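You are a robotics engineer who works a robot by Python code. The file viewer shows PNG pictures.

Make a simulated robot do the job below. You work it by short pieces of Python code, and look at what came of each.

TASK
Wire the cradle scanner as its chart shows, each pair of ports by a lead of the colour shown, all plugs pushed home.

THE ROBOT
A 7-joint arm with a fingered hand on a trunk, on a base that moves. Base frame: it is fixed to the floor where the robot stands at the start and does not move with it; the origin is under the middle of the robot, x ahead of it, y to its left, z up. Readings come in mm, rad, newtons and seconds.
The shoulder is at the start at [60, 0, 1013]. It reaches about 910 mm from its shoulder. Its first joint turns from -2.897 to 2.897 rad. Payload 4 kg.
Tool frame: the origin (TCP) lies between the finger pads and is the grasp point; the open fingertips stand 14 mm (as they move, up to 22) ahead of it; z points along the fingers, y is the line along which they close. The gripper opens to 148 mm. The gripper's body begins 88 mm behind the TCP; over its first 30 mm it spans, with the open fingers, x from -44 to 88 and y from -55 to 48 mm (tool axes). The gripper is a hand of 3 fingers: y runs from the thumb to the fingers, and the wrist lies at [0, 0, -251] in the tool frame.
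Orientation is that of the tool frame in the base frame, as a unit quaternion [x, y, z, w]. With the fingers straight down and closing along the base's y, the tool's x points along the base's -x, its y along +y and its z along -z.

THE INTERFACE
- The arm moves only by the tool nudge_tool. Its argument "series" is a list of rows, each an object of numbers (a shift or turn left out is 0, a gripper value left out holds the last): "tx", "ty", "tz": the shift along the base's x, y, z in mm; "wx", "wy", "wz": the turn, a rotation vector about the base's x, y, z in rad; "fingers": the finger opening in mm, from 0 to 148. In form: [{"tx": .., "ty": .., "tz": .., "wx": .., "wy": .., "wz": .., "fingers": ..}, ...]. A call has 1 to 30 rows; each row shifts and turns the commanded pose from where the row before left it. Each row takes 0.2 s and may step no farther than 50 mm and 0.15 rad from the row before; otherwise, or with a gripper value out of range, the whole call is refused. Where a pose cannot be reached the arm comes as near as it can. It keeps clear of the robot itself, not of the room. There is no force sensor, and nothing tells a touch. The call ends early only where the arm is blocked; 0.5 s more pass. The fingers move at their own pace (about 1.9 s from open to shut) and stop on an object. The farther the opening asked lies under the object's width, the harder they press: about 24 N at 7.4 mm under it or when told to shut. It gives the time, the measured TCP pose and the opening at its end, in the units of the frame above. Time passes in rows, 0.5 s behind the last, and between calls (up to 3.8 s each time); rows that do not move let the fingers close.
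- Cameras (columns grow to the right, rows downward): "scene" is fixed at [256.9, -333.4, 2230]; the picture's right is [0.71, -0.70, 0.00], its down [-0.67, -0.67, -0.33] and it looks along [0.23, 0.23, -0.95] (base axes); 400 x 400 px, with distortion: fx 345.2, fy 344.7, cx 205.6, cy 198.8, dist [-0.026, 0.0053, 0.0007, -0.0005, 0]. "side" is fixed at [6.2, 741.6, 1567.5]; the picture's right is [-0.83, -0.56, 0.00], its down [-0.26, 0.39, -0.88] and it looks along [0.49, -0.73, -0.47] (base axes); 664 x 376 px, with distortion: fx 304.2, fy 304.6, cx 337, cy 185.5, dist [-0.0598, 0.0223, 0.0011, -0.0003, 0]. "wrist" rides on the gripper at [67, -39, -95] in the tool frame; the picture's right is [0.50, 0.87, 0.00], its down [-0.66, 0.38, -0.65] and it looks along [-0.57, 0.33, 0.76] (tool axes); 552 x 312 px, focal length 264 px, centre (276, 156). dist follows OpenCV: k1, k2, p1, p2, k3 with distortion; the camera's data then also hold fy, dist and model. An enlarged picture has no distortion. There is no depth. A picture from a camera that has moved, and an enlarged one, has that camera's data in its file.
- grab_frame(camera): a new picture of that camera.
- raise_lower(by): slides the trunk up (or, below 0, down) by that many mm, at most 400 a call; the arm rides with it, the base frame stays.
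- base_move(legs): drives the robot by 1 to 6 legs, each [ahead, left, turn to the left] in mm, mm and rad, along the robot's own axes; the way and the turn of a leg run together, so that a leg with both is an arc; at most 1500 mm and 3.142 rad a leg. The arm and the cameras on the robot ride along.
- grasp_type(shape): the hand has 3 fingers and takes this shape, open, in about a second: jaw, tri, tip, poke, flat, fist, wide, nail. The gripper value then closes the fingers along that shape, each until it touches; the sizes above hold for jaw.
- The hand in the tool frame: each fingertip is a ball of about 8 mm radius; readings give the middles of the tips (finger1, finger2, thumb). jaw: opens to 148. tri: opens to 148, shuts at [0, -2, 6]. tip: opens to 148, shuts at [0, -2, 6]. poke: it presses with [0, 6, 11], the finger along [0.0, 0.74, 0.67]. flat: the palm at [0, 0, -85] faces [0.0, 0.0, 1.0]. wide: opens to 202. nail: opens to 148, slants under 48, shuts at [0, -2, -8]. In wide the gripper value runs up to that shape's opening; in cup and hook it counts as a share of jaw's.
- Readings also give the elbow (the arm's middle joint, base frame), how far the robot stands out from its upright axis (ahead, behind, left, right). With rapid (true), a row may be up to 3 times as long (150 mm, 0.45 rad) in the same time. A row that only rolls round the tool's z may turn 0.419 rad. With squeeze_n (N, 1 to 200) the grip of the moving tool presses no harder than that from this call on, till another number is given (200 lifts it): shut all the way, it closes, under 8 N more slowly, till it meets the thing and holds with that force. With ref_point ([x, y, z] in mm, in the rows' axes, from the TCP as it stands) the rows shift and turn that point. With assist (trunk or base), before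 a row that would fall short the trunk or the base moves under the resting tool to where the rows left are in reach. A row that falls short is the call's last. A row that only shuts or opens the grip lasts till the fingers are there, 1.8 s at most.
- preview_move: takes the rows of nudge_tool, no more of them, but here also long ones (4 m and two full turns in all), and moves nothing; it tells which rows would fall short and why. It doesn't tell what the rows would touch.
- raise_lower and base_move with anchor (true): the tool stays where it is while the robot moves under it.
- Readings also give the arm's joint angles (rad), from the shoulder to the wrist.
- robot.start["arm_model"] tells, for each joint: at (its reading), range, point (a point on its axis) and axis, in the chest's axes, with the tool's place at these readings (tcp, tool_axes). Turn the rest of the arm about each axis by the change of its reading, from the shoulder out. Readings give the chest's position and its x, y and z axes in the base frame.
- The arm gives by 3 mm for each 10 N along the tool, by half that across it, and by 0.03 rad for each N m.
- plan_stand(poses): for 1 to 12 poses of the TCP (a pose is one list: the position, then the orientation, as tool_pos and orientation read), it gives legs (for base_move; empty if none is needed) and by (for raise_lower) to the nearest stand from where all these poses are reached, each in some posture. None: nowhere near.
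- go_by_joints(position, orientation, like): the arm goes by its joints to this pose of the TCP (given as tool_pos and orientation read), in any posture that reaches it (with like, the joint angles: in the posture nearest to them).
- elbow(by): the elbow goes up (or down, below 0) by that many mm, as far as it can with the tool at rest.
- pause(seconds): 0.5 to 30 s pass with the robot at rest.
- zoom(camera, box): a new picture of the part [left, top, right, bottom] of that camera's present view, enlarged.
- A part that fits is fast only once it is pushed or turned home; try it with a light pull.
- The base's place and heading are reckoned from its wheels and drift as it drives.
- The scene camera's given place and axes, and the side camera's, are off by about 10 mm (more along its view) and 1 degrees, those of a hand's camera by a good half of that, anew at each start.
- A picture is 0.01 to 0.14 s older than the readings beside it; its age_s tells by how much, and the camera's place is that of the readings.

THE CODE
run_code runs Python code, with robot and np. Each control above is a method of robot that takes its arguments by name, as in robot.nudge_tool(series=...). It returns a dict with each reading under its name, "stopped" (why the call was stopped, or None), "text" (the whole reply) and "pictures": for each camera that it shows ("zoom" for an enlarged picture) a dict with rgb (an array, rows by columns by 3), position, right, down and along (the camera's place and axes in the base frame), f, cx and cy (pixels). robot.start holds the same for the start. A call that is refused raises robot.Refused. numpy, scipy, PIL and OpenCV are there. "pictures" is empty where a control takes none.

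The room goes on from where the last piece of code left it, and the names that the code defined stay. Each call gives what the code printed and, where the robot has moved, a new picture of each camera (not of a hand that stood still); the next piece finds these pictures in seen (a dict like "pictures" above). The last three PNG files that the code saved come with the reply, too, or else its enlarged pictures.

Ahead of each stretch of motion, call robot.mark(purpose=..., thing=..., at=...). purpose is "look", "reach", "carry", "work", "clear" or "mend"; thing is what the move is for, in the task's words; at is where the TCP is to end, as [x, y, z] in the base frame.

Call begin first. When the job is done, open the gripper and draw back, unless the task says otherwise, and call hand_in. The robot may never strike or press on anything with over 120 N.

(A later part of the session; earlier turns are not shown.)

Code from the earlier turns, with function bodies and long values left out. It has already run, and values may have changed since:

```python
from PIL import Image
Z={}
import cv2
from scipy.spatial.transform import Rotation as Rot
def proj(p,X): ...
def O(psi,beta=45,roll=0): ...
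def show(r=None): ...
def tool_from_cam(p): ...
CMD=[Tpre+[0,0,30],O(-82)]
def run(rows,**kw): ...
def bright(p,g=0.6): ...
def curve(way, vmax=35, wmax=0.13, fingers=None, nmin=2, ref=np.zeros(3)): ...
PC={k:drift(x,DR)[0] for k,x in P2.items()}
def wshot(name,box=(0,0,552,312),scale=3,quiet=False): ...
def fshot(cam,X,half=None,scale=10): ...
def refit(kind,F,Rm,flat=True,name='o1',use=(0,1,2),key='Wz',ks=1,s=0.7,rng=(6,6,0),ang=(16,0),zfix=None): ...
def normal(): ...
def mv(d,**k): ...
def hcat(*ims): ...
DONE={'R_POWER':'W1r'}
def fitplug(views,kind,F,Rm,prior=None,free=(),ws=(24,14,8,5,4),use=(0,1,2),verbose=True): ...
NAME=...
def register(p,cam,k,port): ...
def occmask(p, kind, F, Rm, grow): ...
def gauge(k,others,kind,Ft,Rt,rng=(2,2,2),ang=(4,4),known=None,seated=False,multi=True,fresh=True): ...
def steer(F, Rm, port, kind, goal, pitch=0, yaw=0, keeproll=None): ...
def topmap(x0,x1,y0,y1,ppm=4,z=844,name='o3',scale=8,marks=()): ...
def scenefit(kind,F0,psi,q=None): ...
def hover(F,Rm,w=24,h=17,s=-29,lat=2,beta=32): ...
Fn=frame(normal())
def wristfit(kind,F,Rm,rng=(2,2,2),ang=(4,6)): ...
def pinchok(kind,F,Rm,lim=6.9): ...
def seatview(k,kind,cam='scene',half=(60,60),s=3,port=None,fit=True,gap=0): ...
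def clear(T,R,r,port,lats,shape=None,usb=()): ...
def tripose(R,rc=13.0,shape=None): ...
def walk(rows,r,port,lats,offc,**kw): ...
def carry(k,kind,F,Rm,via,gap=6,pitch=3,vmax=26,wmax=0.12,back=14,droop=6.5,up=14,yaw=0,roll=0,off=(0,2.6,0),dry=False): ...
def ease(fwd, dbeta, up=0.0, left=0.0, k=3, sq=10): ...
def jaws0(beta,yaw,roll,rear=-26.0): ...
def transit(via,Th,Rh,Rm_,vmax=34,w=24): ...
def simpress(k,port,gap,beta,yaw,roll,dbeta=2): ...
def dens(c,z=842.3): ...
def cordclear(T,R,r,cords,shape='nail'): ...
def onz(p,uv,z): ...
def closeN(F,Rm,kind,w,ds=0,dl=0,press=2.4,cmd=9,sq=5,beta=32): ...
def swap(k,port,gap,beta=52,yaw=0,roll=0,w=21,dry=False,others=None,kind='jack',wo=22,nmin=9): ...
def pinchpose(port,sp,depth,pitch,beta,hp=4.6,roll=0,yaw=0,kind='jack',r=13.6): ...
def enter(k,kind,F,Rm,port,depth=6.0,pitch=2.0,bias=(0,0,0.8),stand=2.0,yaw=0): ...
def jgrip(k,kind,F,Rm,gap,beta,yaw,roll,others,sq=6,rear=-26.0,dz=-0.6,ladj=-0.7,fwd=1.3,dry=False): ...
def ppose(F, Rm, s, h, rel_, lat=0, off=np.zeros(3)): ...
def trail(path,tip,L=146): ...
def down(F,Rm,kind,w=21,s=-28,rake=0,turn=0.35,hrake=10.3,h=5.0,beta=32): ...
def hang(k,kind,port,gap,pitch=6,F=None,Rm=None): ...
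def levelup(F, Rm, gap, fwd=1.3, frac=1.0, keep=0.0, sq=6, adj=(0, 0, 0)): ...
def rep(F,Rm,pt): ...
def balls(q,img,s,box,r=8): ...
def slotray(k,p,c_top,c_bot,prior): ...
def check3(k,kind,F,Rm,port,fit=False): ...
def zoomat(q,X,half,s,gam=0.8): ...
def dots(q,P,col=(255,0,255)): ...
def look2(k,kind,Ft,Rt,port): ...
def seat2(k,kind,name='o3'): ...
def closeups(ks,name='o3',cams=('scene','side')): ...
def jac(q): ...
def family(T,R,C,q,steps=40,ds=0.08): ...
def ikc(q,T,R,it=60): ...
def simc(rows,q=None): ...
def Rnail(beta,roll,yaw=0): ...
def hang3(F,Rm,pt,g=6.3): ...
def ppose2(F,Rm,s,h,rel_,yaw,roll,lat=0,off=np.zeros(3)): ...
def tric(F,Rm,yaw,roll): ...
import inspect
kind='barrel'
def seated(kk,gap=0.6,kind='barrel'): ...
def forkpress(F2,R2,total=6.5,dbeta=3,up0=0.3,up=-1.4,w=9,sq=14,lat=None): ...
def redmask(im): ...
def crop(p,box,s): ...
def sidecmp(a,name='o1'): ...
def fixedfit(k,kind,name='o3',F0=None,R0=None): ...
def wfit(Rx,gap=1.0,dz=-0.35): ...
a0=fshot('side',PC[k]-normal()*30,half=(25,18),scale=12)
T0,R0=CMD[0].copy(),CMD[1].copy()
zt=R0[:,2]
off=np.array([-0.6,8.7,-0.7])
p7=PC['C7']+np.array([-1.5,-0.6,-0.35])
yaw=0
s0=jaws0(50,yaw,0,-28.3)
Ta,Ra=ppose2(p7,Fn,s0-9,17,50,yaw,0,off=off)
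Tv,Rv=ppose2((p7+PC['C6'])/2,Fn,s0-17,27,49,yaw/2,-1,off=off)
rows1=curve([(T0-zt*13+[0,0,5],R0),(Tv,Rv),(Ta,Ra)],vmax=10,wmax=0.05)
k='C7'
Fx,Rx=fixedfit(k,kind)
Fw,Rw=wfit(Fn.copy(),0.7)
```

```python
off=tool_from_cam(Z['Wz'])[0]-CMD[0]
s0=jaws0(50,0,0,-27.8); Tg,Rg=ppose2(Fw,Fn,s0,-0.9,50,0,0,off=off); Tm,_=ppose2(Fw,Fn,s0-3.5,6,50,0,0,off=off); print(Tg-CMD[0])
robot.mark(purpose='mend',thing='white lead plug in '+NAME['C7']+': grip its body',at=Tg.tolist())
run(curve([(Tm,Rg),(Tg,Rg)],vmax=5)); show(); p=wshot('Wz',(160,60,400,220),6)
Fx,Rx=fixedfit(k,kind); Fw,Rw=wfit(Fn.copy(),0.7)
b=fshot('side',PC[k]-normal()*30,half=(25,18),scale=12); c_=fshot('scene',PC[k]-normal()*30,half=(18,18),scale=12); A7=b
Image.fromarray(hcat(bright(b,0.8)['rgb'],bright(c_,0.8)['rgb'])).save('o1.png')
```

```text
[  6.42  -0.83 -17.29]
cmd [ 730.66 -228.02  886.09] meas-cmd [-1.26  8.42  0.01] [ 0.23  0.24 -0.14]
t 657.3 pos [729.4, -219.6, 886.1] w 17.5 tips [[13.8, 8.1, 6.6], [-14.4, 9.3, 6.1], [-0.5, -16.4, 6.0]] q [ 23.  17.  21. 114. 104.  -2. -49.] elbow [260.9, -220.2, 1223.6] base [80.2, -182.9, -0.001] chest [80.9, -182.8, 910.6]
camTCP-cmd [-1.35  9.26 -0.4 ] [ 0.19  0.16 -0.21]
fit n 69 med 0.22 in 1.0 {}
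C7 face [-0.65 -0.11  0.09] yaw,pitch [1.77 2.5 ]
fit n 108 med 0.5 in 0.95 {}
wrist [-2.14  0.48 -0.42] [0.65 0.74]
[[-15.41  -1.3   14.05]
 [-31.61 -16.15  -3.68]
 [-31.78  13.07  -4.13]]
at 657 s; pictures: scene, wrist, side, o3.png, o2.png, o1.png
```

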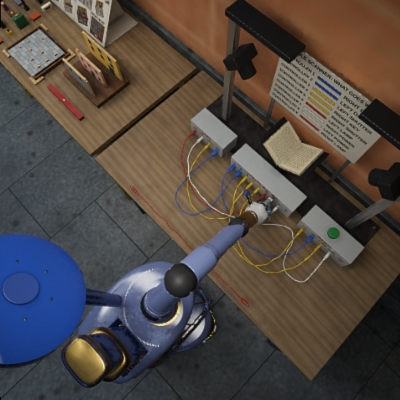

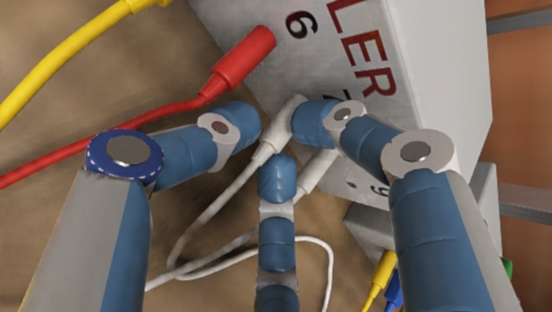

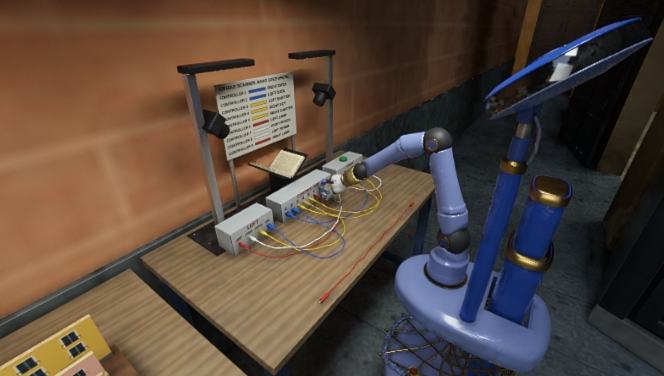

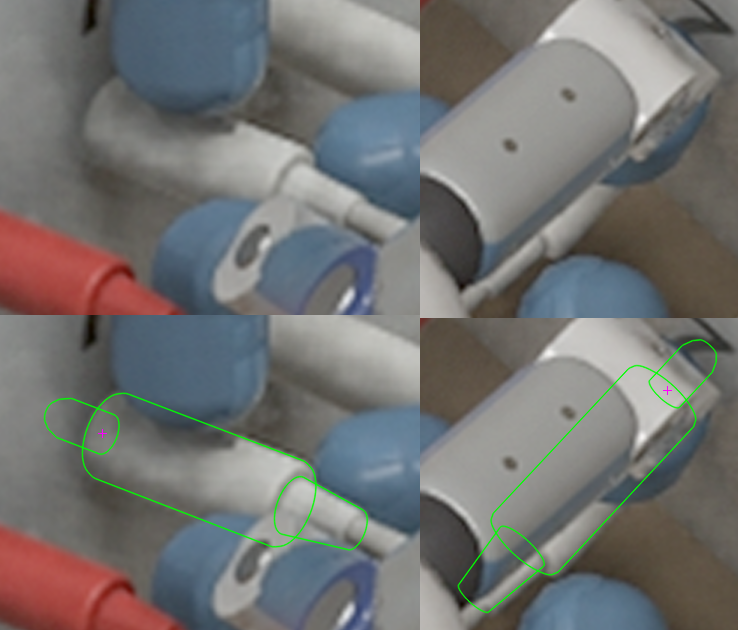

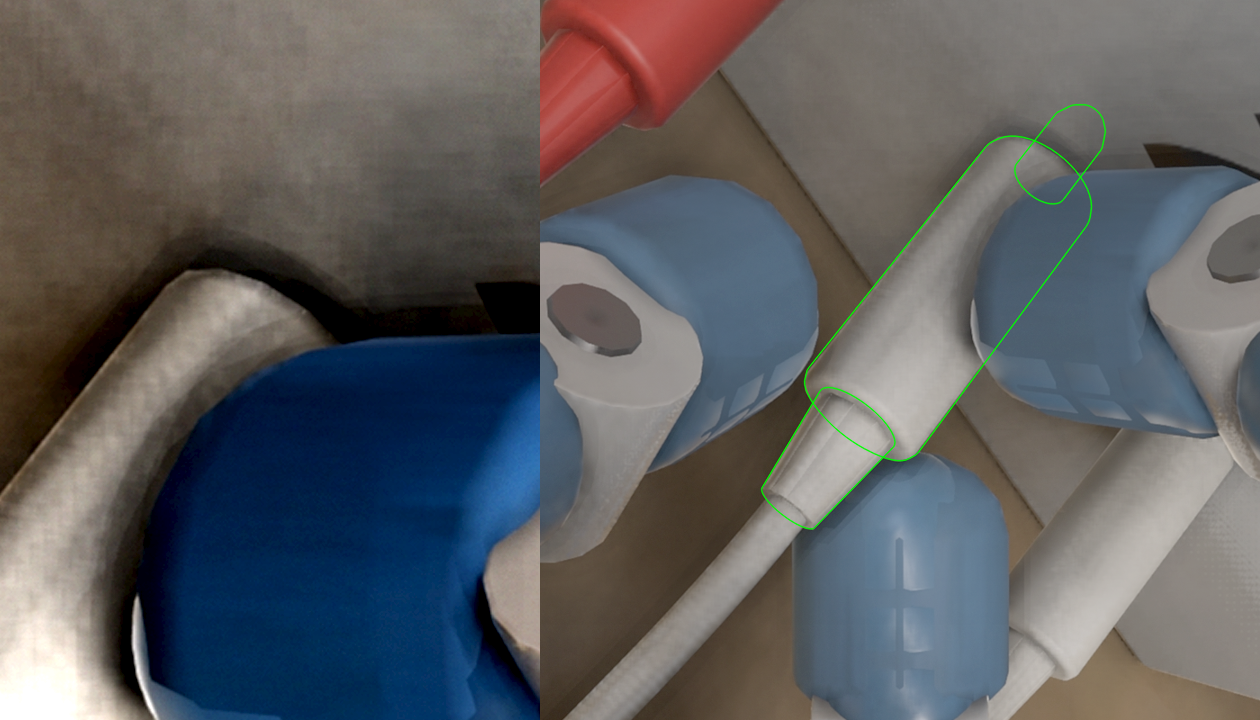

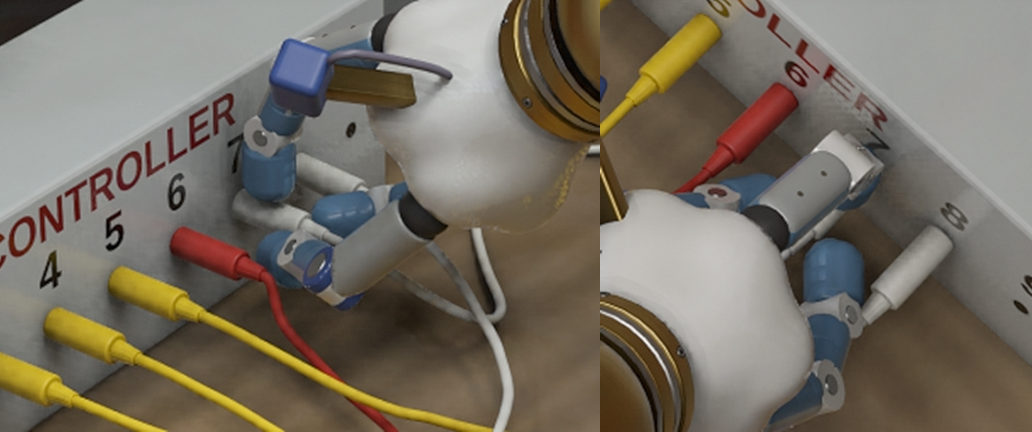

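```python
robot.mark(purpose='mend',thing='white lead plug in '+NAME['C7']+': press home',at=(CMD[0]+Fn@np.array([9,1.3,-2])).tolist())
rows=[mv((1.6,0.7,0)),mv((1.5,0.6,0)),dict(fingers=0),mv((1.2,0,-0.4))]
rows2=[mv((1.4,0,-0.5)),mv((1.7,0,-0.6)),mv((1.5,0,-0.6))]
print(simc(rows+rows2).round(0))
run(rows,squeeze_n=9); show(); run(rows2,squeeze_n=16); show()
p=wshot('Wz',(160,60,400,220),6); Fx,Rx=fixedfit(k,kind); Fw,Rw=wfit(Rx,0)
```

```text
[[  27.   17.   25.  113.  105.   -3.  -52.    0.  266. -229. 1222.]
 [  27.   18.   25.  113.  105.   -3.  -52.    0.  267. -230. 1221.]
 [  27.   18.   25.  113.  105.   -3.  -52.    0.  267. -230. 1221.]
 [  27.   18.   25.  113.  105.   -3.  -52.    0.  268. -231. 1221.]
 [  27.   18.   25.  113.  105.   -3.  -52.    0.  270. -231. 1220.]
 [  27.   19.   25.  112.  105.   -3.  -52.    0.  271. -231. 1219.]
 [  27.   19.   25.  112.  105.   -3.  -52.    0.  273. -232. 1219.]]
cmd [ 734.98 -226.79  885.69] meas-cmd [-1.48  9.29  0.71] [ 0.22 -0.2  -0.19]
t 659.2 pos [733.5, -217.5, 886.4] w 11.2 tips [[10.8, 6.8, 5.1], [-13.1, 6.9, 4.4], [-0.2, -10.9, 6.5]] q [ 21.  17.  19. 113. 102.  -2. -47.] elbow [265.8, -218.0, 1221.4] base [80.2, -182.9, -0.001] chest [80.6, -182.8, 910.6]
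cmd [ 739.58 -226.87  883.99] meas-cmd [-3.48  8.47  2.11] [ 0.18 -0.18 -0.09]
t 660.1 pos [736.1, -218.4, 886.1] w 11.5 tips [[10.2, 5.9, 4.6], [-13.1, 6.9, 4.4], [-0.5, -11.5, 4.8]] q [ 21.  17.  19. 113. 102.  -2. -47.] elbow [270.6, -218.7, 1220.0] base [80.1, -182.9, -0.001] chest [81.2, -181.2, 911.4]
camTCP-cmd [-5.02  7.92  4.54] [ 0.12 -0.29 -0.18]
fit n 56 med 0.39 in 0.96 {}
C7 face [-1.55 -0.09  0.09] yaw,pitch [-2.26 -2.18]
fit n 81 med 0.42 in 0.86 {}
wrist [-2.08 -2.59 -0.32] [-1.85 -2.96]
[[-15.47   1.15  13.96]
 [-27.03 -11.69  -1.69]
 [-26.34  10.57  -0.54]]
at 660 s; pictures: scene, wrist, side, o3.png, o2.png
```

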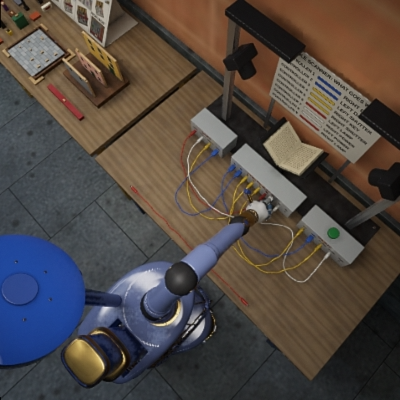

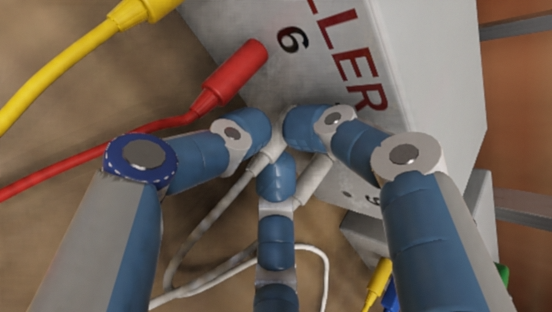

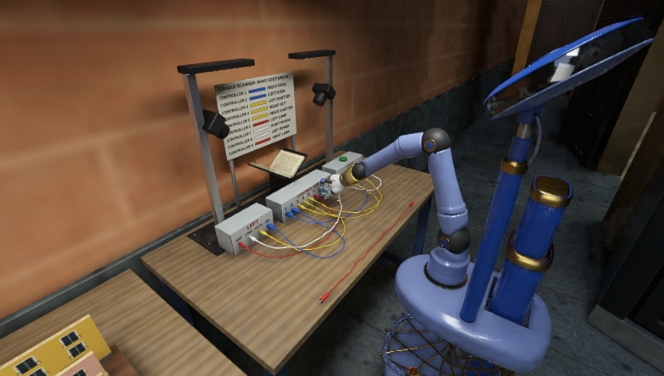

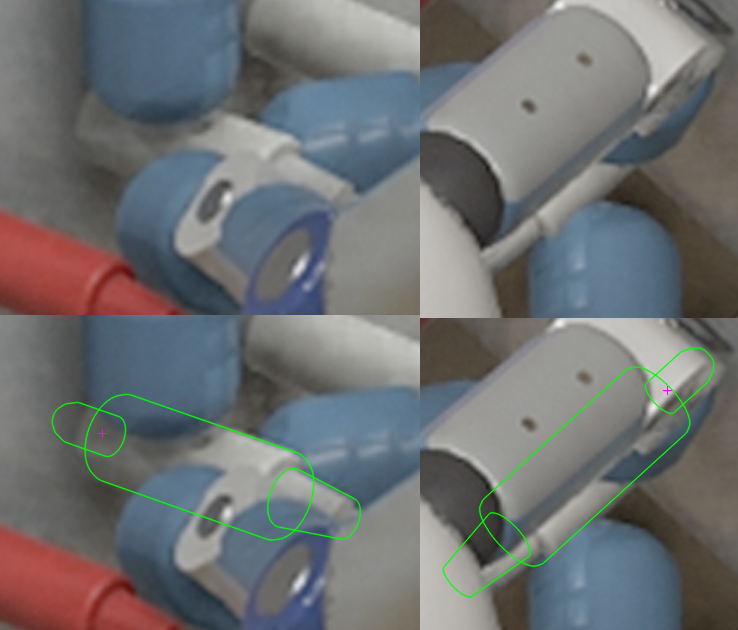

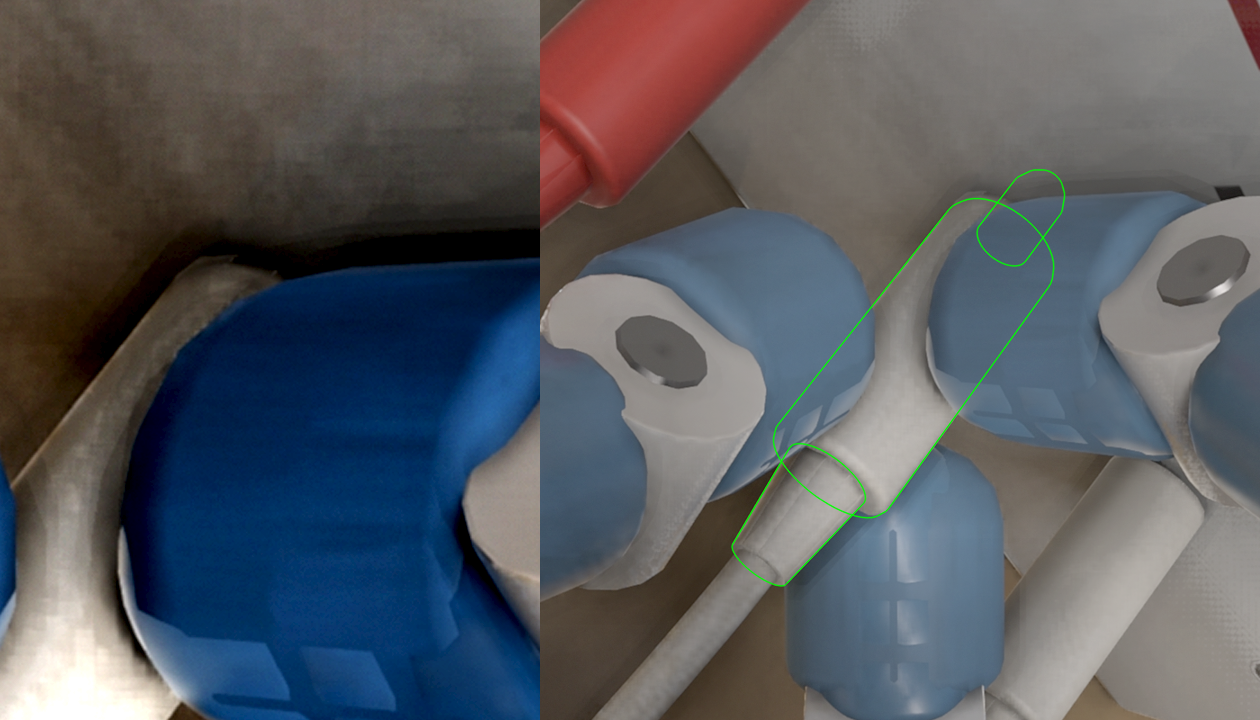

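```python
run([mv((0.5,0,-0.6)),mv((0.2,0,-0.4))]); 
a0=fshot('side',PC[k]-normal()*30,half=(25,18),scale=12)
robot.mark(purpose='work',thing='light pull on the white lead plug in '+NAME[k],at=(CMD[0]+Fn@np.array([-6.4,0,1.5])).tolist())
run([mv((-2.2,0,0.5)),mv((-2.6,0,0.6)),mv((-1.6,0,0.4))]); show()
a1=fshot('side',PC[k]-normal()*30,half=(25,18),scale=12)
p=wshot('Wz',(160,60,400,220),6); Fx,Rx=fixedfit(k,kind); Fw,Rw=wfit(Rx,0)
def side3(*ims,name='o1'):
    u_=np.array(proj(ims[0],PC[k][None])).ravel(); bx=(u_[0]-25,u_[1]-30,u_[0]+95,u_[1]+50); out=[]
    for im in ims:
        c=crop(bright(im,0.7),bx,4)['rgb'].copy()
        for x_ in (40,60,80,100): c[::6,x_]=(0,255,0)
        out.append(c)
    Image.fromarray(np.vstack(out)).save(name+'.png')
side3(A7,a0,a1)
```

```text
cmd [ 740.28 -226.88  882.99] meas-cmd [-4.08  8.38  3.11] [ 0.25 -0.3  -0.18]
cmd [ 733.88 -226.78  884.49] meas-cmd [0.12 8.88 2.81] [-0.   -0.33  0.1 ]
t 661.4 pos [734.0, -217.9, 887.3] w 11.0 tips [[10.2, 5.9, 4.6], [-12.5, 7.0, 5.3], [-0.5, -11.5, 4.8]] q [ 18.  17.  16. 113. 101.  -1. -46.] elbow [266.4, -214.0, 1224.7] base [80.5, -182.9, -0.001] chest [81.2, -181.1, 911.9]
camTCP-cmd [-0.11  8.34  3.12] [ 0.01 -0.34 -0.06]
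fit n 34 med 0.33 in 0.94 {}
C7 face [-0.15 -0.02  0.13] yaw,pitch [-1.14 -1.24]
fit n 81 med 0.48 in 0.88 {}
wrist [-2.23 -1.12 -0.36] [-0.66 -1.67]
[[-15.73   0.52  13.42]
 [-26.81 -11.9   -2.07]
 [-26.73  10.12  -0.86]]
at 661 s; pictures: scene, wrist, side, o3.png, o2.png, o1.png
```

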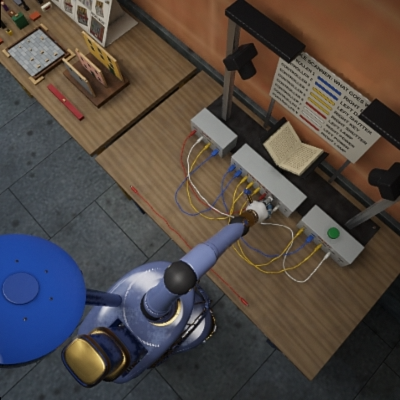

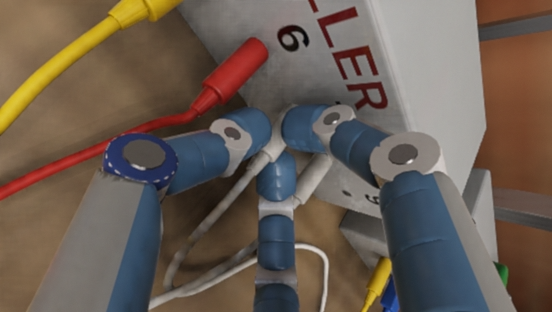

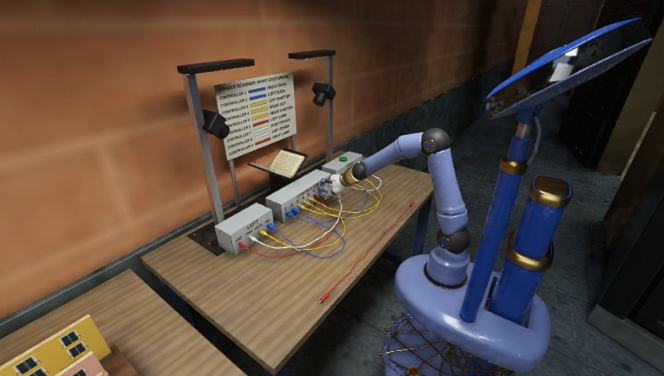

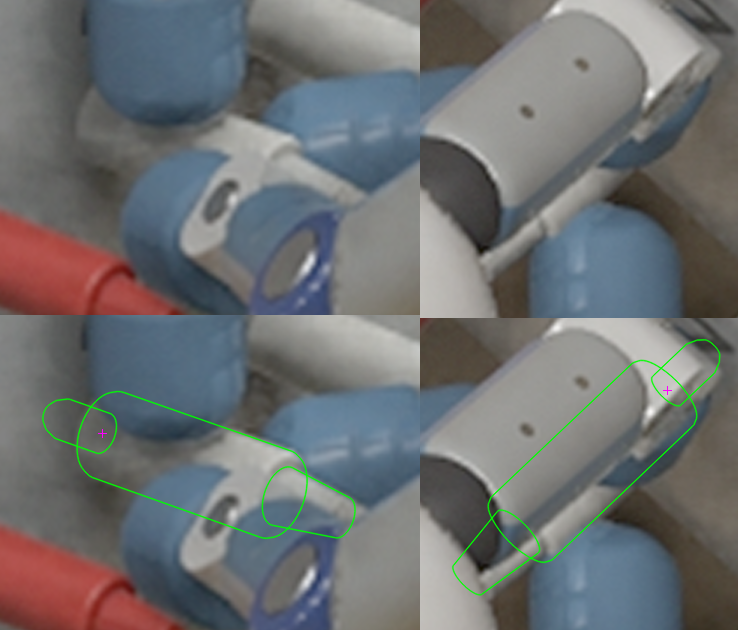

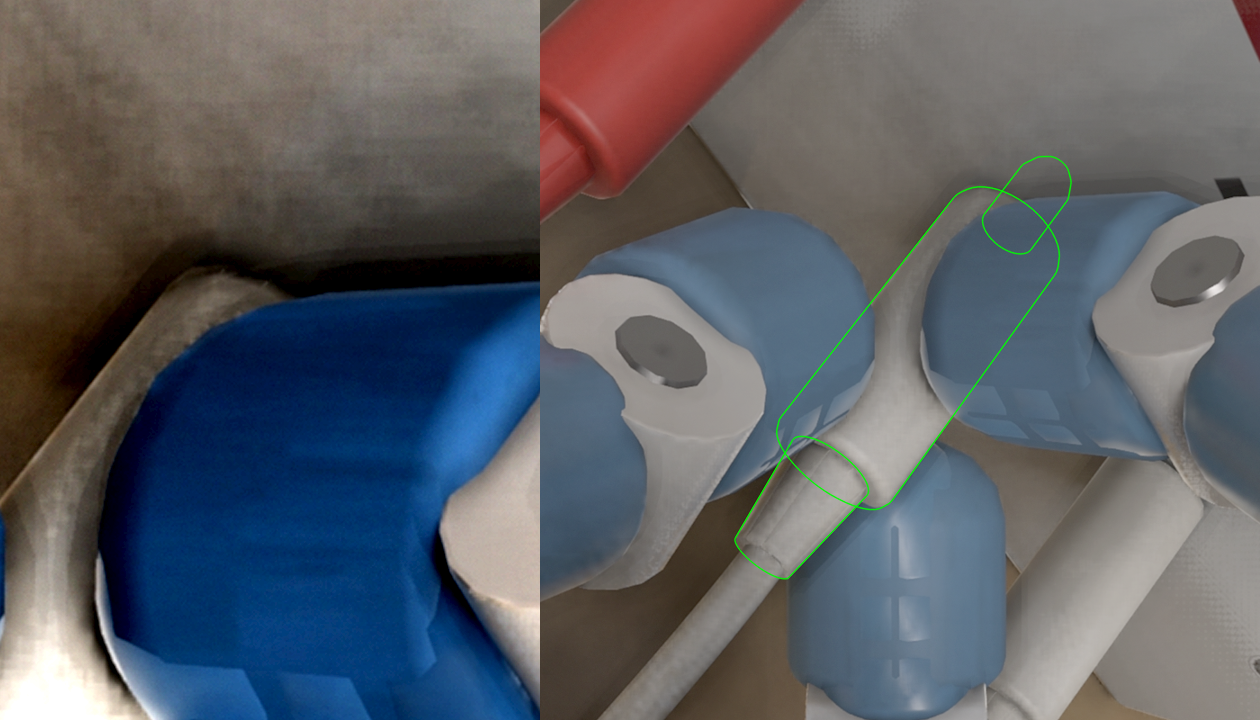

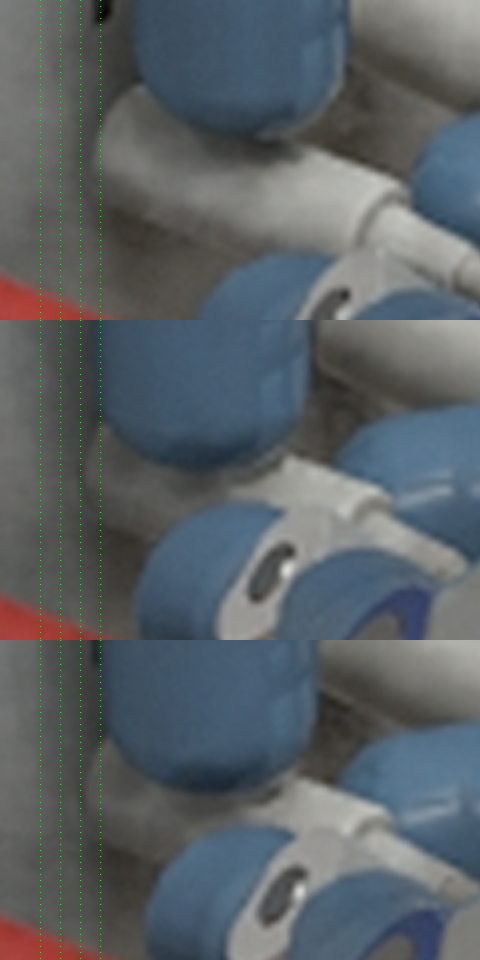

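```python
REPRESS=[]
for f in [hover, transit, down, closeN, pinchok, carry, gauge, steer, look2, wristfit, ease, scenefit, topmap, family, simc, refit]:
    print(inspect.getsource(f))
topmap(330,800,-640,330,1.1)
```

```text
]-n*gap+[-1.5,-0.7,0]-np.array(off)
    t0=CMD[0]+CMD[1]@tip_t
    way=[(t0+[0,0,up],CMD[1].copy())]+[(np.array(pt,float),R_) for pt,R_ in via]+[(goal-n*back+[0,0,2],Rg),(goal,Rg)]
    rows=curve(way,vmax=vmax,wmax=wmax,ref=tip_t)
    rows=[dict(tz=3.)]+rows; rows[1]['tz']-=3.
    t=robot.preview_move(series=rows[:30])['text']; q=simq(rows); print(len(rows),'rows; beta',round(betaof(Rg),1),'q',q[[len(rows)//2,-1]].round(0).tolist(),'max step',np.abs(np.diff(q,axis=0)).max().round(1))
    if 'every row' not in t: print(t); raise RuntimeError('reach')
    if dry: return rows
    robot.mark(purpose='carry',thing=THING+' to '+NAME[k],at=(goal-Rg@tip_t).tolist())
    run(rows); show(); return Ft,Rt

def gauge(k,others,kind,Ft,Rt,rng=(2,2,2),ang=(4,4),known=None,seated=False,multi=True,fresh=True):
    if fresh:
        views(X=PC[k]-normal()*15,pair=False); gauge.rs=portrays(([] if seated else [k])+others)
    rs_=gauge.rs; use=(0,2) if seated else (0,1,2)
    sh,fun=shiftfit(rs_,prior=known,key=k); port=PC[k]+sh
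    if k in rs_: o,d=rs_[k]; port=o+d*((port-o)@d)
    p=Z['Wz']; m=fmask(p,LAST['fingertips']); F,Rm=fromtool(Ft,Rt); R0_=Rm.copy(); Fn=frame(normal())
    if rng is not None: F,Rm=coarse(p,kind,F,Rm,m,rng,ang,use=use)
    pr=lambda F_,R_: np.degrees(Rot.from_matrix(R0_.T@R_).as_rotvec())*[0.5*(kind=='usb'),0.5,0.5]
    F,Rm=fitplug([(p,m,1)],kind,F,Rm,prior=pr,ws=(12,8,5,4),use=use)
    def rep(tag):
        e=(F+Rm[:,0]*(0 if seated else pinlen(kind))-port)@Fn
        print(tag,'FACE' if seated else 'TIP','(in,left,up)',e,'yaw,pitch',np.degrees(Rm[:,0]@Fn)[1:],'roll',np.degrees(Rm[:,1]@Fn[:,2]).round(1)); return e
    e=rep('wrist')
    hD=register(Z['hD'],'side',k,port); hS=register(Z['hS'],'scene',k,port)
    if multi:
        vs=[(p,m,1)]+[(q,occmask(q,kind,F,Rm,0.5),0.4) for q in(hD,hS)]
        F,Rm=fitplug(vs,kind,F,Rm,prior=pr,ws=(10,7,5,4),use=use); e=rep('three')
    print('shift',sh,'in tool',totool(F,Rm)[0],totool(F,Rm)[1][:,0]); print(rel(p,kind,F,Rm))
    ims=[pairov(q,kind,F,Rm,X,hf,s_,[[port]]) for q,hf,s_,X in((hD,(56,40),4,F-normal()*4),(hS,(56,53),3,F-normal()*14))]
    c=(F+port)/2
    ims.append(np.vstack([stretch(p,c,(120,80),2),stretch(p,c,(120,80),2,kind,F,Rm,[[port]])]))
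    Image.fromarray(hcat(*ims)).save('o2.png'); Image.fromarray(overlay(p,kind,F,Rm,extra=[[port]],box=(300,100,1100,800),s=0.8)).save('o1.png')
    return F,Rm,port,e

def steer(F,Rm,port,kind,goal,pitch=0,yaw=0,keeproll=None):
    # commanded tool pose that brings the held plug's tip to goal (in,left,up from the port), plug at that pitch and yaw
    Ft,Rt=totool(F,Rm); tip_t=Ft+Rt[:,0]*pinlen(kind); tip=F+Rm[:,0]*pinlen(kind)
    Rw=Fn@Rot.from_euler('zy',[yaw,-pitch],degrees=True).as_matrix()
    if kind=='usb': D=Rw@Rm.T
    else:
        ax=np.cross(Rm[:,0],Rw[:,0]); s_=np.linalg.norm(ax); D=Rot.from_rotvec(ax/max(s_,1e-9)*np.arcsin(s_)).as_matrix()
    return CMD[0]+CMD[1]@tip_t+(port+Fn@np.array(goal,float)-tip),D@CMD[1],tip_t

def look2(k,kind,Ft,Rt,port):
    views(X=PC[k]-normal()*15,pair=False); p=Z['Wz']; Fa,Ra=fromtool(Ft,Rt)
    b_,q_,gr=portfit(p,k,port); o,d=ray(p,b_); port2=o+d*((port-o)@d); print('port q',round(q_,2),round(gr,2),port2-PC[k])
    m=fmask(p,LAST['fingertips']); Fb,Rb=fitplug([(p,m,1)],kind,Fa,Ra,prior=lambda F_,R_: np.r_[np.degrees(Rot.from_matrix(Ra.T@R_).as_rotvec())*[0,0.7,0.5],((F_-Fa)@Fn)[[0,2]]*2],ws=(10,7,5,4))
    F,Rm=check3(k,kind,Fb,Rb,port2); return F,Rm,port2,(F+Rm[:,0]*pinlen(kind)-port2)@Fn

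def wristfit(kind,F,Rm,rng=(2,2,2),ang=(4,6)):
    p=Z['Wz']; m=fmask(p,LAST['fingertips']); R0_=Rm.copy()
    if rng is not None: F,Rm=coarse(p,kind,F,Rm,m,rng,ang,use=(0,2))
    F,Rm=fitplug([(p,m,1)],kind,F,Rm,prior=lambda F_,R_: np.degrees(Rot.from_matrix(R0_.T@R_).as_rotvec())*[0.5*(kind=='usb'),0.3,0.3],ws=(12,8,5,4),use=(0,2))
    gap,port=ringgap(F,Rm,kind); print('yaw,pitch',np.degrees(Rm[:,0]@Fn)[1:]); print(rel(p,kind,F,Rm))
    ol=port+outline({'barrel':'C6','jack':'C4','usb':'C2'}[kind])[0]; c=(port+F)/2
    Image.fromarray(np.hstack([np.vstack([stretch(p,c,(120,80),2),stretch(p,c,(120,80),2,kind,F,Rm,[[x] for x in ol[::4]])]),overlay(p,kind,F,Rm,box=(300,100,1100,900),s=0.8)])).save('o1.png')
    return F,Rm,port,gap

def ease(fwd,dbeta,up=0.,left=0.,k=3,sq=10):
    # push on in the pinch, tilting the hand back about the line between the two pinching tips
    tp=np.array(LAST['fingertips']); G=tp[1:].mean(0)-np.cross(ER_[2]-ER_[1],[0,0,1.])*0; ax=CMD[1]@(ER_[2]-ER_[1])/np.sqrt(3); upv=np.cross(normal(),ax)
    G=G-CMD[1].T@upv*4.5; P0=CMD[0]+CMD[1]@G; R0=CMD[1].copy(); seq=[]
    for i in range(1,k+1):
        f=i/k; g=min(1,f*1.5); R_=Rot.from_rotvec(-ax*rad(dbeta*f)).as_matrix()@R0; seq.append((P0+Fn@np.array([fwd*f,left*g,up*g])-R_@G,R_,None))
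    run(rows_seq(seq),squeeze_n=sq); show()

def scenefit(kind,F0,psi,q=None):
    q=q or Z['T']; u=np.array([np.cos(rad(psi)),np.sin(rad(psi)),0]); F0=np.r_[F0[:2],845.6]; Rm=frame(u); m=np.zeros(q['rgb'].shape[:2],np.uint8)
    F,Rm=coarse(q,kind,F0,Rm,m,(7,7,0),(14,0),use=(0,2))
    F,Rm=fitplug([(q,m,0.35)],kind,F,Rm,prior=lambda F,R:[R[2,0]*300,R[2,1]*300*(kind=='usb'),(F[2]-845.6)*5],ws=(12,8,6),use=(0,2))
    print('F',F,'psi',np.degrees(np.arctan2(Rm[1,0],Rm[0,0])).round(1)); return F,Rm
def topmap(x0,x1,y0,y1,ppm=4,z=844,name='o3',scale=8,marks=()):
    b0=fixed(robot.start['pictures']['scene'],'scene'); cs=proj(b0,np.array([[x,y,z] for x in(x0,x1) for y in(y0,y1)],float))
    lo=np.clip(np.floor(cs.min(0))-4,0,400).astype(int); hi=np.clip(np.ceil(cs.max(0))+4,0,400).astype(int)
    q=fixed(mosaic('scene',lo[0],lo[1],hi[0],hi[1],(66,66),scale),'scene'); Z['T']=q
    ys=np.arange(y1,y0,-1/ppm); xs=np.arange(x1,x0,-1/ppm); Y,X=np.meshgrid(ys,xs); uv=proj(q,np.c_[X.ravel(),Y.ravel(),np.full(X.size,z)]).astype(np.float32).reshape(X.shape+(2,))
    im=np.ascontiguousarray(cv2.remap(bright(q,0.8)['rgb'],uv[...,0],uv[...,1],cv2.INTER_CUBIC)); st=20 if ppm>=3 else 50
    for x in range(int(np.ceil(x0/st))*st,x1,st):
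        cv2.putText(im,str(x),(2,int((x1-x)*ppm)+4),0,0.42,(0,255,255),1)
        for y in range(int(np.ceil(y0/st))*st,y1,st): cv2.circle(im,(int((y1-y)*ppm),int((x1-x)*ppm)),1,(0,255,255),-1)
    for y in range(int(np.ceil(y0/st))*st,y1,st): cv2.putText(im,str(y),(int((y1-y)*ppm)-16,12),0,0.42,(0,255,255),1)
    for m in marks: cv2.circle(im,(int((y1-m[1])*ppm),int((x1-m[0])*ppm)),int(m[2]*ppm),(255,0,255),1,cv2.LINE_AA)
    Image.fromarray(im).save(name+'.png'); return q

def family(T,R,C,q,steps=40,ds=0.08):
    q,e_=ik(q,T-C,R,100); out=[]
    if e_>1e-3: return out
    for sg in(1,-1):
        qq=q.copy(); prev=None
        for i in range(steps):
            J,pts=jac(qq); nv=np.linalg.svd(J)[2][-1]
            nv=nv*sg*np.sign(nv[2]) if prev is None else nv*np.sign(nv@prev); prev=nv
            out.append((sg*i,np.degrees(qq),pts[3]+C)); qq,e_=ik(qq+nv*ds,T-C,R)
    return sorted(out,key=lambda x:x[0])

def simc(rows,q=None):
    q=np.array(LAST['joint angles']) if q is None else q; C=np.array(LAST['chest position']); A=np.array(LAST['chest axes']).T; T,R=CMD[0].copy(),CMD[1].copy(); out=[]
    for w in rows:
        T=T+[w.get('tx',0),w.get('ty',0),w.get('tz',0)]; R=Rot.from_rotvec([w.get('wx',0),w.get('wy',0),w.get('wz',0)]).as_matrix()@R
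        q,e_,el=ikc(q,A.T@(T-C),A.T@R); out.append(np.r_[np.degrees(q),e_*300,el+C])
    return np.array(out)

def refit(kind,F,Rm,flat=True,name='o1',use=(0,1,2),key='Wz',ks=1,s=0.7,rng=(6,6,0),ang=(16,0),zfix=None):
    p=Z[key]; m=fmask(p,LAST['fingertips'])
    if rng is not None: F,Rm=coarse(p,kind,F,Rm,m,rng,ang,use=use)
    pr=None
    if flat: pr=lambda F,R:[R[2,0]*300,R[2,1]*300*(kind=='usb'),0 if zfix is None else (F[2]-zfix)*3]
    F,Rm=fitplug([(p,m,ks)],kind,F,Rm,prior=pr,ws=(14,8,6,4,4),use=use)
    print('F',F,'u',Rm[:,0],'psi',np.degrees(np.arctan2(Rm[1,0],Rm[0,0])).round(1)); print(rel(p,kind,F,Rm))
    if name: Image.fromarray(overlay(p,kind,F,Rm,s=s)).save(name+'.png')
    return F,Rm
at 661 s; pictures: o3.png
```

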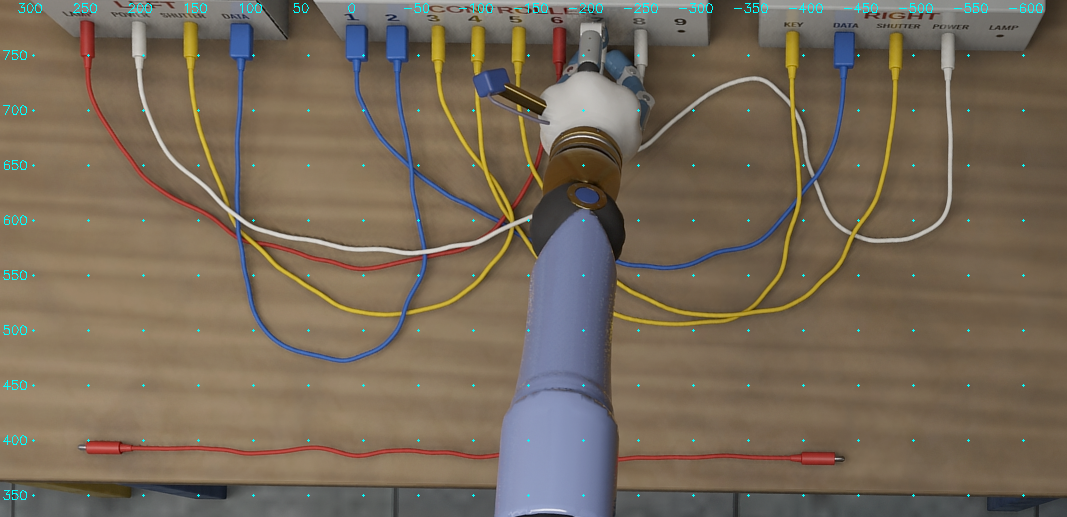

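```python
Fs,Rs=scenefit('barrel',np.array([394,250]),90); Fs2,Rs2=scenefit('barrel',np.array([384,-429]),-90)
```

```text
fit n 65 med 0.1 in 1.0 {}
F [393.63 249.72 845.6 ] psi 89.0
fit n 78 med 0.1 in 1.0 {}
F [ 383.31 -428.19  845.6 ] psi -90.8
at 661 s; pictures: none, as the robot has not moved
```

```python
T0,R0=CMD[0].copy(),CMD[1].copy(); zt=R0[:,2]
T1=np.array([675,-200,950.]); R1=O(8,42)
rowsA=curve([(T0-zt*14+[0,0,6],R0),(T1,R1)],vmax=20,wmax=0.1)
Th,Rh=hover(Fs,Rs,w=22,lat=0,h=17,s=-30); Th=Th-np.array([0,8,0])
keep=CMD[0],CMD[1]; CMD[0],CMD[1]=T1,R1
rowsB=transit([((545,0,975),O(48,36))],Th,Rh,Rs,vmax=36,w=22); CMD[0],CMD[1]=keep
q=simc(rowsA+rowsB); print(len(rowsA),len(rowsB)); print(q.round(0)); print(np.abs(np.diff(q[:,:7],axis=0)).max())
walk(rowsA,17,PC['C7']+[-1.5,-0.6,0],[36,0,-36],np.array([-0.6,8.7,-0.7]),shape='jaw')
print(np.degrees([j['range'] for j in robot.start['arm_model']['joints']]) if 'joints' in robot.start['arm_model'] else robot.start['arm_model'].keys())
```

```text
6 17
[[  33.   17.   31.  114.  107.   -4.  -55.    0.  260. -235. 1224.]
 [  50.   18.   51.  114.  119.   -9.  -71.    0.  244. -259. 1225.]
 [  63.   20.   66.  113.  129.  -15.  -84.    0.  230. -281. 1223.]
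 [  71.   22.   76.  113.  134.  -21.  -92.    0.  219. -296. 1221.]
 [  76.   23.   84.  112.  138.  -26.  -97.    0.  210. -305. 1219.]
 [  78.   24.   87.  111.  139.  -29.  -99.    0.  207. -309. 1219.]
 [  80.   25.   92.  112.  140.  -30. -101.    0.  202. -313. 1218.]
 [  83.   27.   99.  113.  142.  -33. -105.    0.  195. -321. 1216.]
 [  84.   29.  104.  114.  142.  -36. -107.    0.  192. -330. 1212.]
 [  84.   30.  108.  115.  143.  -38. -110.    0.  194. -337. 1208.]
 [  82.   32.  111.  116.  144.  -41. -112.    0.  199. -342. 1204.]
 [  79.   33.  113.  116.  145.  -42. -114.    0.  206. -345. 1201.]
 [  76.   34.  114.  116.  146.  -44. -116.    0.  216. -345. 1199.]
 [  73.   35.  114.  116.  147.  -45. -118.    0.  227. -342. 1198.]
 [  69.   34.  115.  117.  148.  -45. -119.    0.  235. -334. 1199.]
 [  65.   33.  115.  118.  149.  -44. -119.    0.  244. -322. 1202.]
 [  59.   32.  114.  119.  150.  -42. -120.    0.  254. -306. 1206.]
 [  53.   30.  111.  119.  151.  -40. -121.    0.  265. -287. 1209.]
 [  45.   29.  106.  119.  151.  -38. -122.    0.  277. -267. 1210.]
 [  36.   29.  100.  119.  151.  -37. -124.    0.  291. -246. 1208.]
 [  28.   31.   93.  118.  150.  -36. -127.    0.  310. -229. 1202.]
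 [  21.   34.   88.  117.  148.  -35. -130.    0.  331. -215. 1190.]
 [  18.   34.   84.  118.  147.  -32. -129.    0.  336. -207. 1188.]]
19.411469650875045
{36: (2.5, -1.0), 0: (0.8, 5.8), -36: (3.3, -0.2), 'table': 32.9, 'panel': 9.1}
{36: (14.1, 12.0), 0: (10.1, 10.1), -36: (15.1, 12.8), 'table': 47.2, 'panel': 20.0}
{36: (27.2, 23.5), 0: (24.0, 21.1), -36: (31.3, 27.3), 'table': 60.7, 'panel': 31.2}
{36: (42.4, 35.0), 0: (39.9, 33.7), -36: (49.2, 43.0), 'table': 73.5, 'panel': 43.9}
{36: (59.2, 47.8), 0: (56.9, 47.4), -36: (68.5, 59.6), 'table': 85.4, 'panel': 58.5}
{36: (68.0, 54.7), 0: (65.7, 54.7), -36: (78.4, 68.1), 'table': 90.9, 'panel': 66.2}
dict_keys(['at', 'range', 'point', 'axis', 'slides', 'tcp', 'tool_axes'])
at 661 s; pictures: none, as the robot has not moved
```

```python
rowsA=curve([(T0-zt*14+[0,0,6],R0),(T1,R1)],vmax=13,wmax=0.1)
robot.mark(purpose='clear',thing='white lead plug in '+NAME['C7'],at=T1.tolist())
run([dict(fingers=17.5)]+rowsA); show()
def allseat(ks):
    KD={'R':'barrel','W':'barrel','Y':'jack','B':'usb'}
    for kk in ks:
        out=[]
        for cam in ('scene','side'):
            try:
                port=PC[kk]; kd=KD[DONE[kk][0]]; q_=register(fshot(cam,port-normal()*18),cam,kk,port); m_=occmask(q_,kd,port,Fn,0.5)
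                F_,R_=fitplug([(q_,m_,0.4)],kd,port.copy(),Fn.copy(),prior=lambda F,R:np.r_[((F-port)@Fn)[1:]*3,np.degrees(Rot.from_matrix(Fn.T@R).as_rotvec())*[0.5,0.6,0.15]],ws=(10,7,5,4),use=(0,2),verbose=False)
                out.append('%s %.2f (yaw %.1f)'%(cam,((F_-port)@Fn)[0],np.degrees(R_[:,0]@Fn)[1]))
            except Exception as e_: out.append(cam+' hidden')
        print(kk,DONE[kk],*out)
allseat(['C4','C5','C6','C7','C8']); closeups(['C5','C6','C7','C8'])
```

```text
cmd [ 675. -200.  950.] meas-cmd [ 0.8  8.1 -1.2] [-0.04 -0.18 -0.26]
t 664.4 pos [675.8, -191.9, 948.8] w 17.5 tips [[16.0, 7.4, 6.1], [-14.5, 9.0, 5.2], [-0.1, -16.6, 5.9]] q [ 76.  22.  86. 112. 140. -28. -98.] elbow [206.6, -301.0, 1221.1] base [80.3, -182.9, -0.001] chest [81.3, -181.3, 911.7]
C4 Y2l scene 0.04 (yaw -0.3) side -0.23 (yaw -2.0)
C5 Y3l scene 0.01 (yaw -0.2) side 0.04 (yaw -1.6)
C6 R1r scene 0.15 (yaw 0.2) side 0.11 (yaw -1.7)
C7 W1l scene 0.42 (yaw -0.6) side 0.35 (yaw -1.1)
C8 W2r scene -0.61 (yaw 2.1) side -1.40 (yaw -1.8)
at 664 s; pictures: scene, wrist, side, o3.png
```

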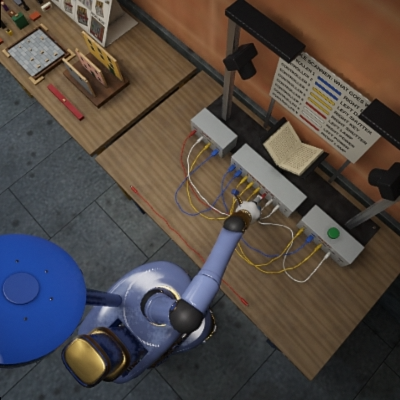

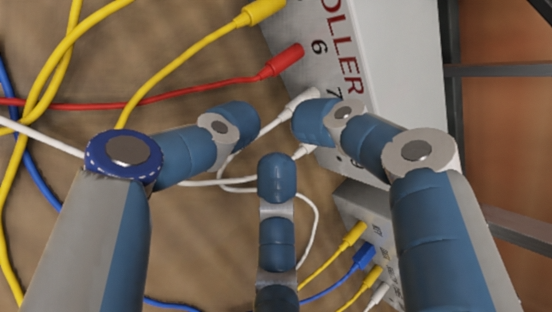

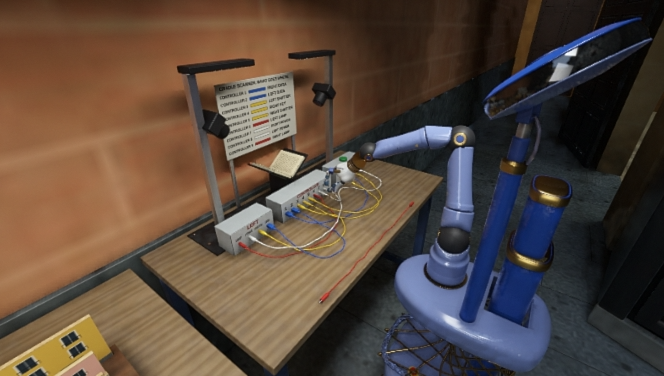

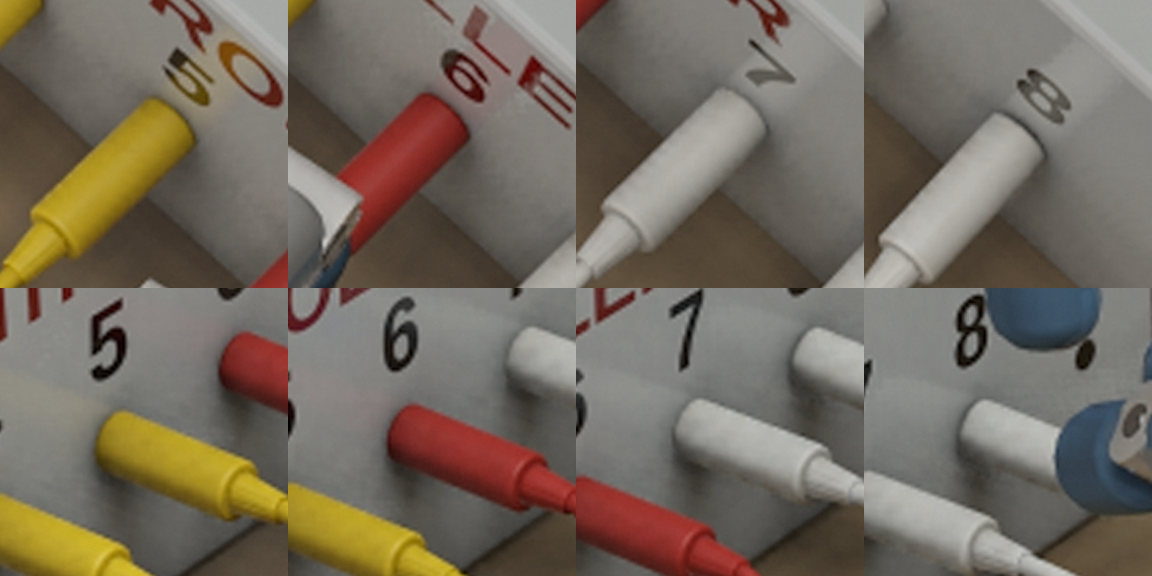

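```python
def gapsheet(ks,name='o3',cam='scene',n=6):
    ims=[]
    for kk in ks:
        q_=register(fshot(cam,PC[kk]-normal()*3,half=(4,4),scale=24),cam,kk,PC[kk]); im=np.ascontiguousarray(bright(q_,0.8)['rgb']); cv2.putText(im,kk,(3,14),0,0.5,(0,255,255),1); ims.append(im)
    h=min(i.shape[0] for i in ims); w=min(i.shape[1] for i in ims); ims=[i[:h,:w] for i in ims]
    while len(ims)%n: ims.append(np.zeros_like(ims[0]))
    Image.fromarray(np.vstack([np.hstack(ims[i:i+n]) for i in range(0,len(ims),n)])).save(name+'.png')
order=[kk for kk in sorted(PC,key=lambda x:-PC[x][1]) if kk in DONE]
gapsheet(order); allseat(order)
p8=PC['C8']+np.array([-1.8,-0.6,-0.35])
for beta in (46,50):
  for yaw,roll in ((-4,-14),(-4,-24),(-8,-14),(-8,-24),(-8,-32),(-12,-20)):
    s0=jaws0(beta,yaw,roll,-28); Tg,Rg=ppose2(p8,Fn,s0,-0.9,beta,yaw,roll); c,r_,t=tripose(Rg,shape='jaw')
    print(beta,yaw,roll,(t+[s0,0,0]).round(1).tolist(),clear(Tg,Rg,17,p8,[36,0],shape='jaw'))
```

```text
L_LAMP R1l scene -0.12 (yaw 1.3) side -0.69 (yaw -1.0)
L_POWER W2l scene -0.12 (yaw 1.6) side -0.80 (yaw -0.6)
L_SHUT Y1l scene 0.19 (yaw 1.0) side -0.27 (yaw -0.2)
L_DATA B2l scene -0.54 (yaw -0.7) side -0.69 (yaw -1.8)
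C1 B1l scene -0.10 (yaw 0.5) side -0.61 (yaw -0.6)
C2 B2r scene -0.19 (yaw 1.7) side -0.60 (yaw -0.2)
C3 Y1r scene 0.17 (yaw 1.3) side -0.28 (yaw -0.4)
C4 Y2l scene 0.03 (yaw -0.5) side -0.23 (yaw -1.9)
C5 Y3l scene 0.05 (yaw -0.2) side 0.01 (yaw -1.7)
C6 R1r scene 0.17 (yaw 0.2) side 0.13 (yaw -1.7)
C7 W1l scene 0.39 (yaw -0.7) side 0.32 (yaw -1.1)
C8 W2r scene -0.61 (yaw 2.0) side -1.14 (yaw -2.2)
R_KEY Y2r scene -0.31 (yaw 0.0) side hidden
R_DATA B1r scene 0.15 (yaw -0.3) side hidden
R_SHUT Y3r scene -0.50 (yaw -0.4) side hidden
R_POWER W1r scene 0.10 (yaw 0.4) side hidden
46 -4 -14 [[-11.9, -2.1, 12.8], [-26.2, -11.6, -5.9], [-28.0, 13.0, 0.3]] {36: (3.0, 2.6), 0: (-0.5, 7.8), 'table': 23.3, 'panel': 1.4}
46 -4 -24 [[-11.9, -4.3, 12.3], [-26.2, -10.4, -7.8], [-28.0, 12.8, 2.5]] {36: (4.3, 6.2), 0: (-0.5, 7.9), 'table': 20.3, 'panel': 1.4}
46 -8 -14 [[-11.0, -1.0, 13.0], [-24.4, -11.5, -6.0], [-28.0, 13.0, 0.1]] {36: (3.8, 3.4), 0: (-0.5, 7.2), 'table': 23.0, 'panel': 0.6}
46 -8 -24 [[-11.0, -3.3, 12.6], [-24.4, -10.3, -7.9], [-28.0, 12.8, 2.3]] {36: (4.7, 6.8), 0: (-0.5, 7.2), 'table': 20.0, 'panel': 0.6}
46 -8 -32 [[-11.0, -5.0, 12.0], [-24.4, -9.1, -9.3], [-28.0, 12.3, 4.1]] {36: (6.1, 9.2), 0: (-0.5, 7.2), 'table': 16.2, 'panel': 0.6}
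46 -12 -20 [[-10.2, -1.3, 12.9], [-22.7, -10.6, -7.5], [-28.0, 13.0, 1.1]] {36: (4.7, 6.2), 0: (-0.6, 6.6), 'table': 20.8, 'panel': -0.1}
50 -4 -14 [[-13.2, -2.2, 12.8], [-26.3, -11.2, -6.5], [-28.0, 13.0, -0.5]] {36: (2.0, 0.9), 0: (-0.2, 8.0), 'table': 22.0, 'panel': 3.2}
50 -4 -24 [[-13.2, -4.4, 12.2], [-26.3, -9.9, -8.4], [-28.0, 12.9, 1.8]] {36: (3.6, 4.7), 0: (-0.2, 8.0), 'table': 18.8, 'panel': 3.2}
50 -8 -14 [[-12.4, -1.2, 12.9], [-24.5, -11.1, -6.7], [-28.0, 13.0, -0.7]] {36: (3.1, 1.9), 0: (-0.3, 7.3), 'table': 21.8, 'panel': 2.5}
50 -8 -24 [[-12.4, -3.5, 12.5], [-24.5, -9.8, -8.5], [-28.0, 12.9, 1.6]] {36: (4.1, 5.3), 0: (-0.3, 7.4), 'table': 18.2, 'panel': 2.5}
50 -8 -32 [[-12.4, -5.2, 11.9], [-24.5, -8.5, -9.8], [-28.0, 12.6, 3.4]] {36: (5.3, 7.8), 0: (-0.3, 7.4), 'table': 12.6, 'panel': 2.5}
50 -12 -20 [[-11.6, -1.6, 12.9], [-22.8, -10.2, -8.1], [-28.0, 13.0, 0.4]] {36: (4.3, 4.7), 0: (-0.3, 6.7), 'table': 19.5, 'panel': 1.7}
at 664 s; pictures: o3.png
```

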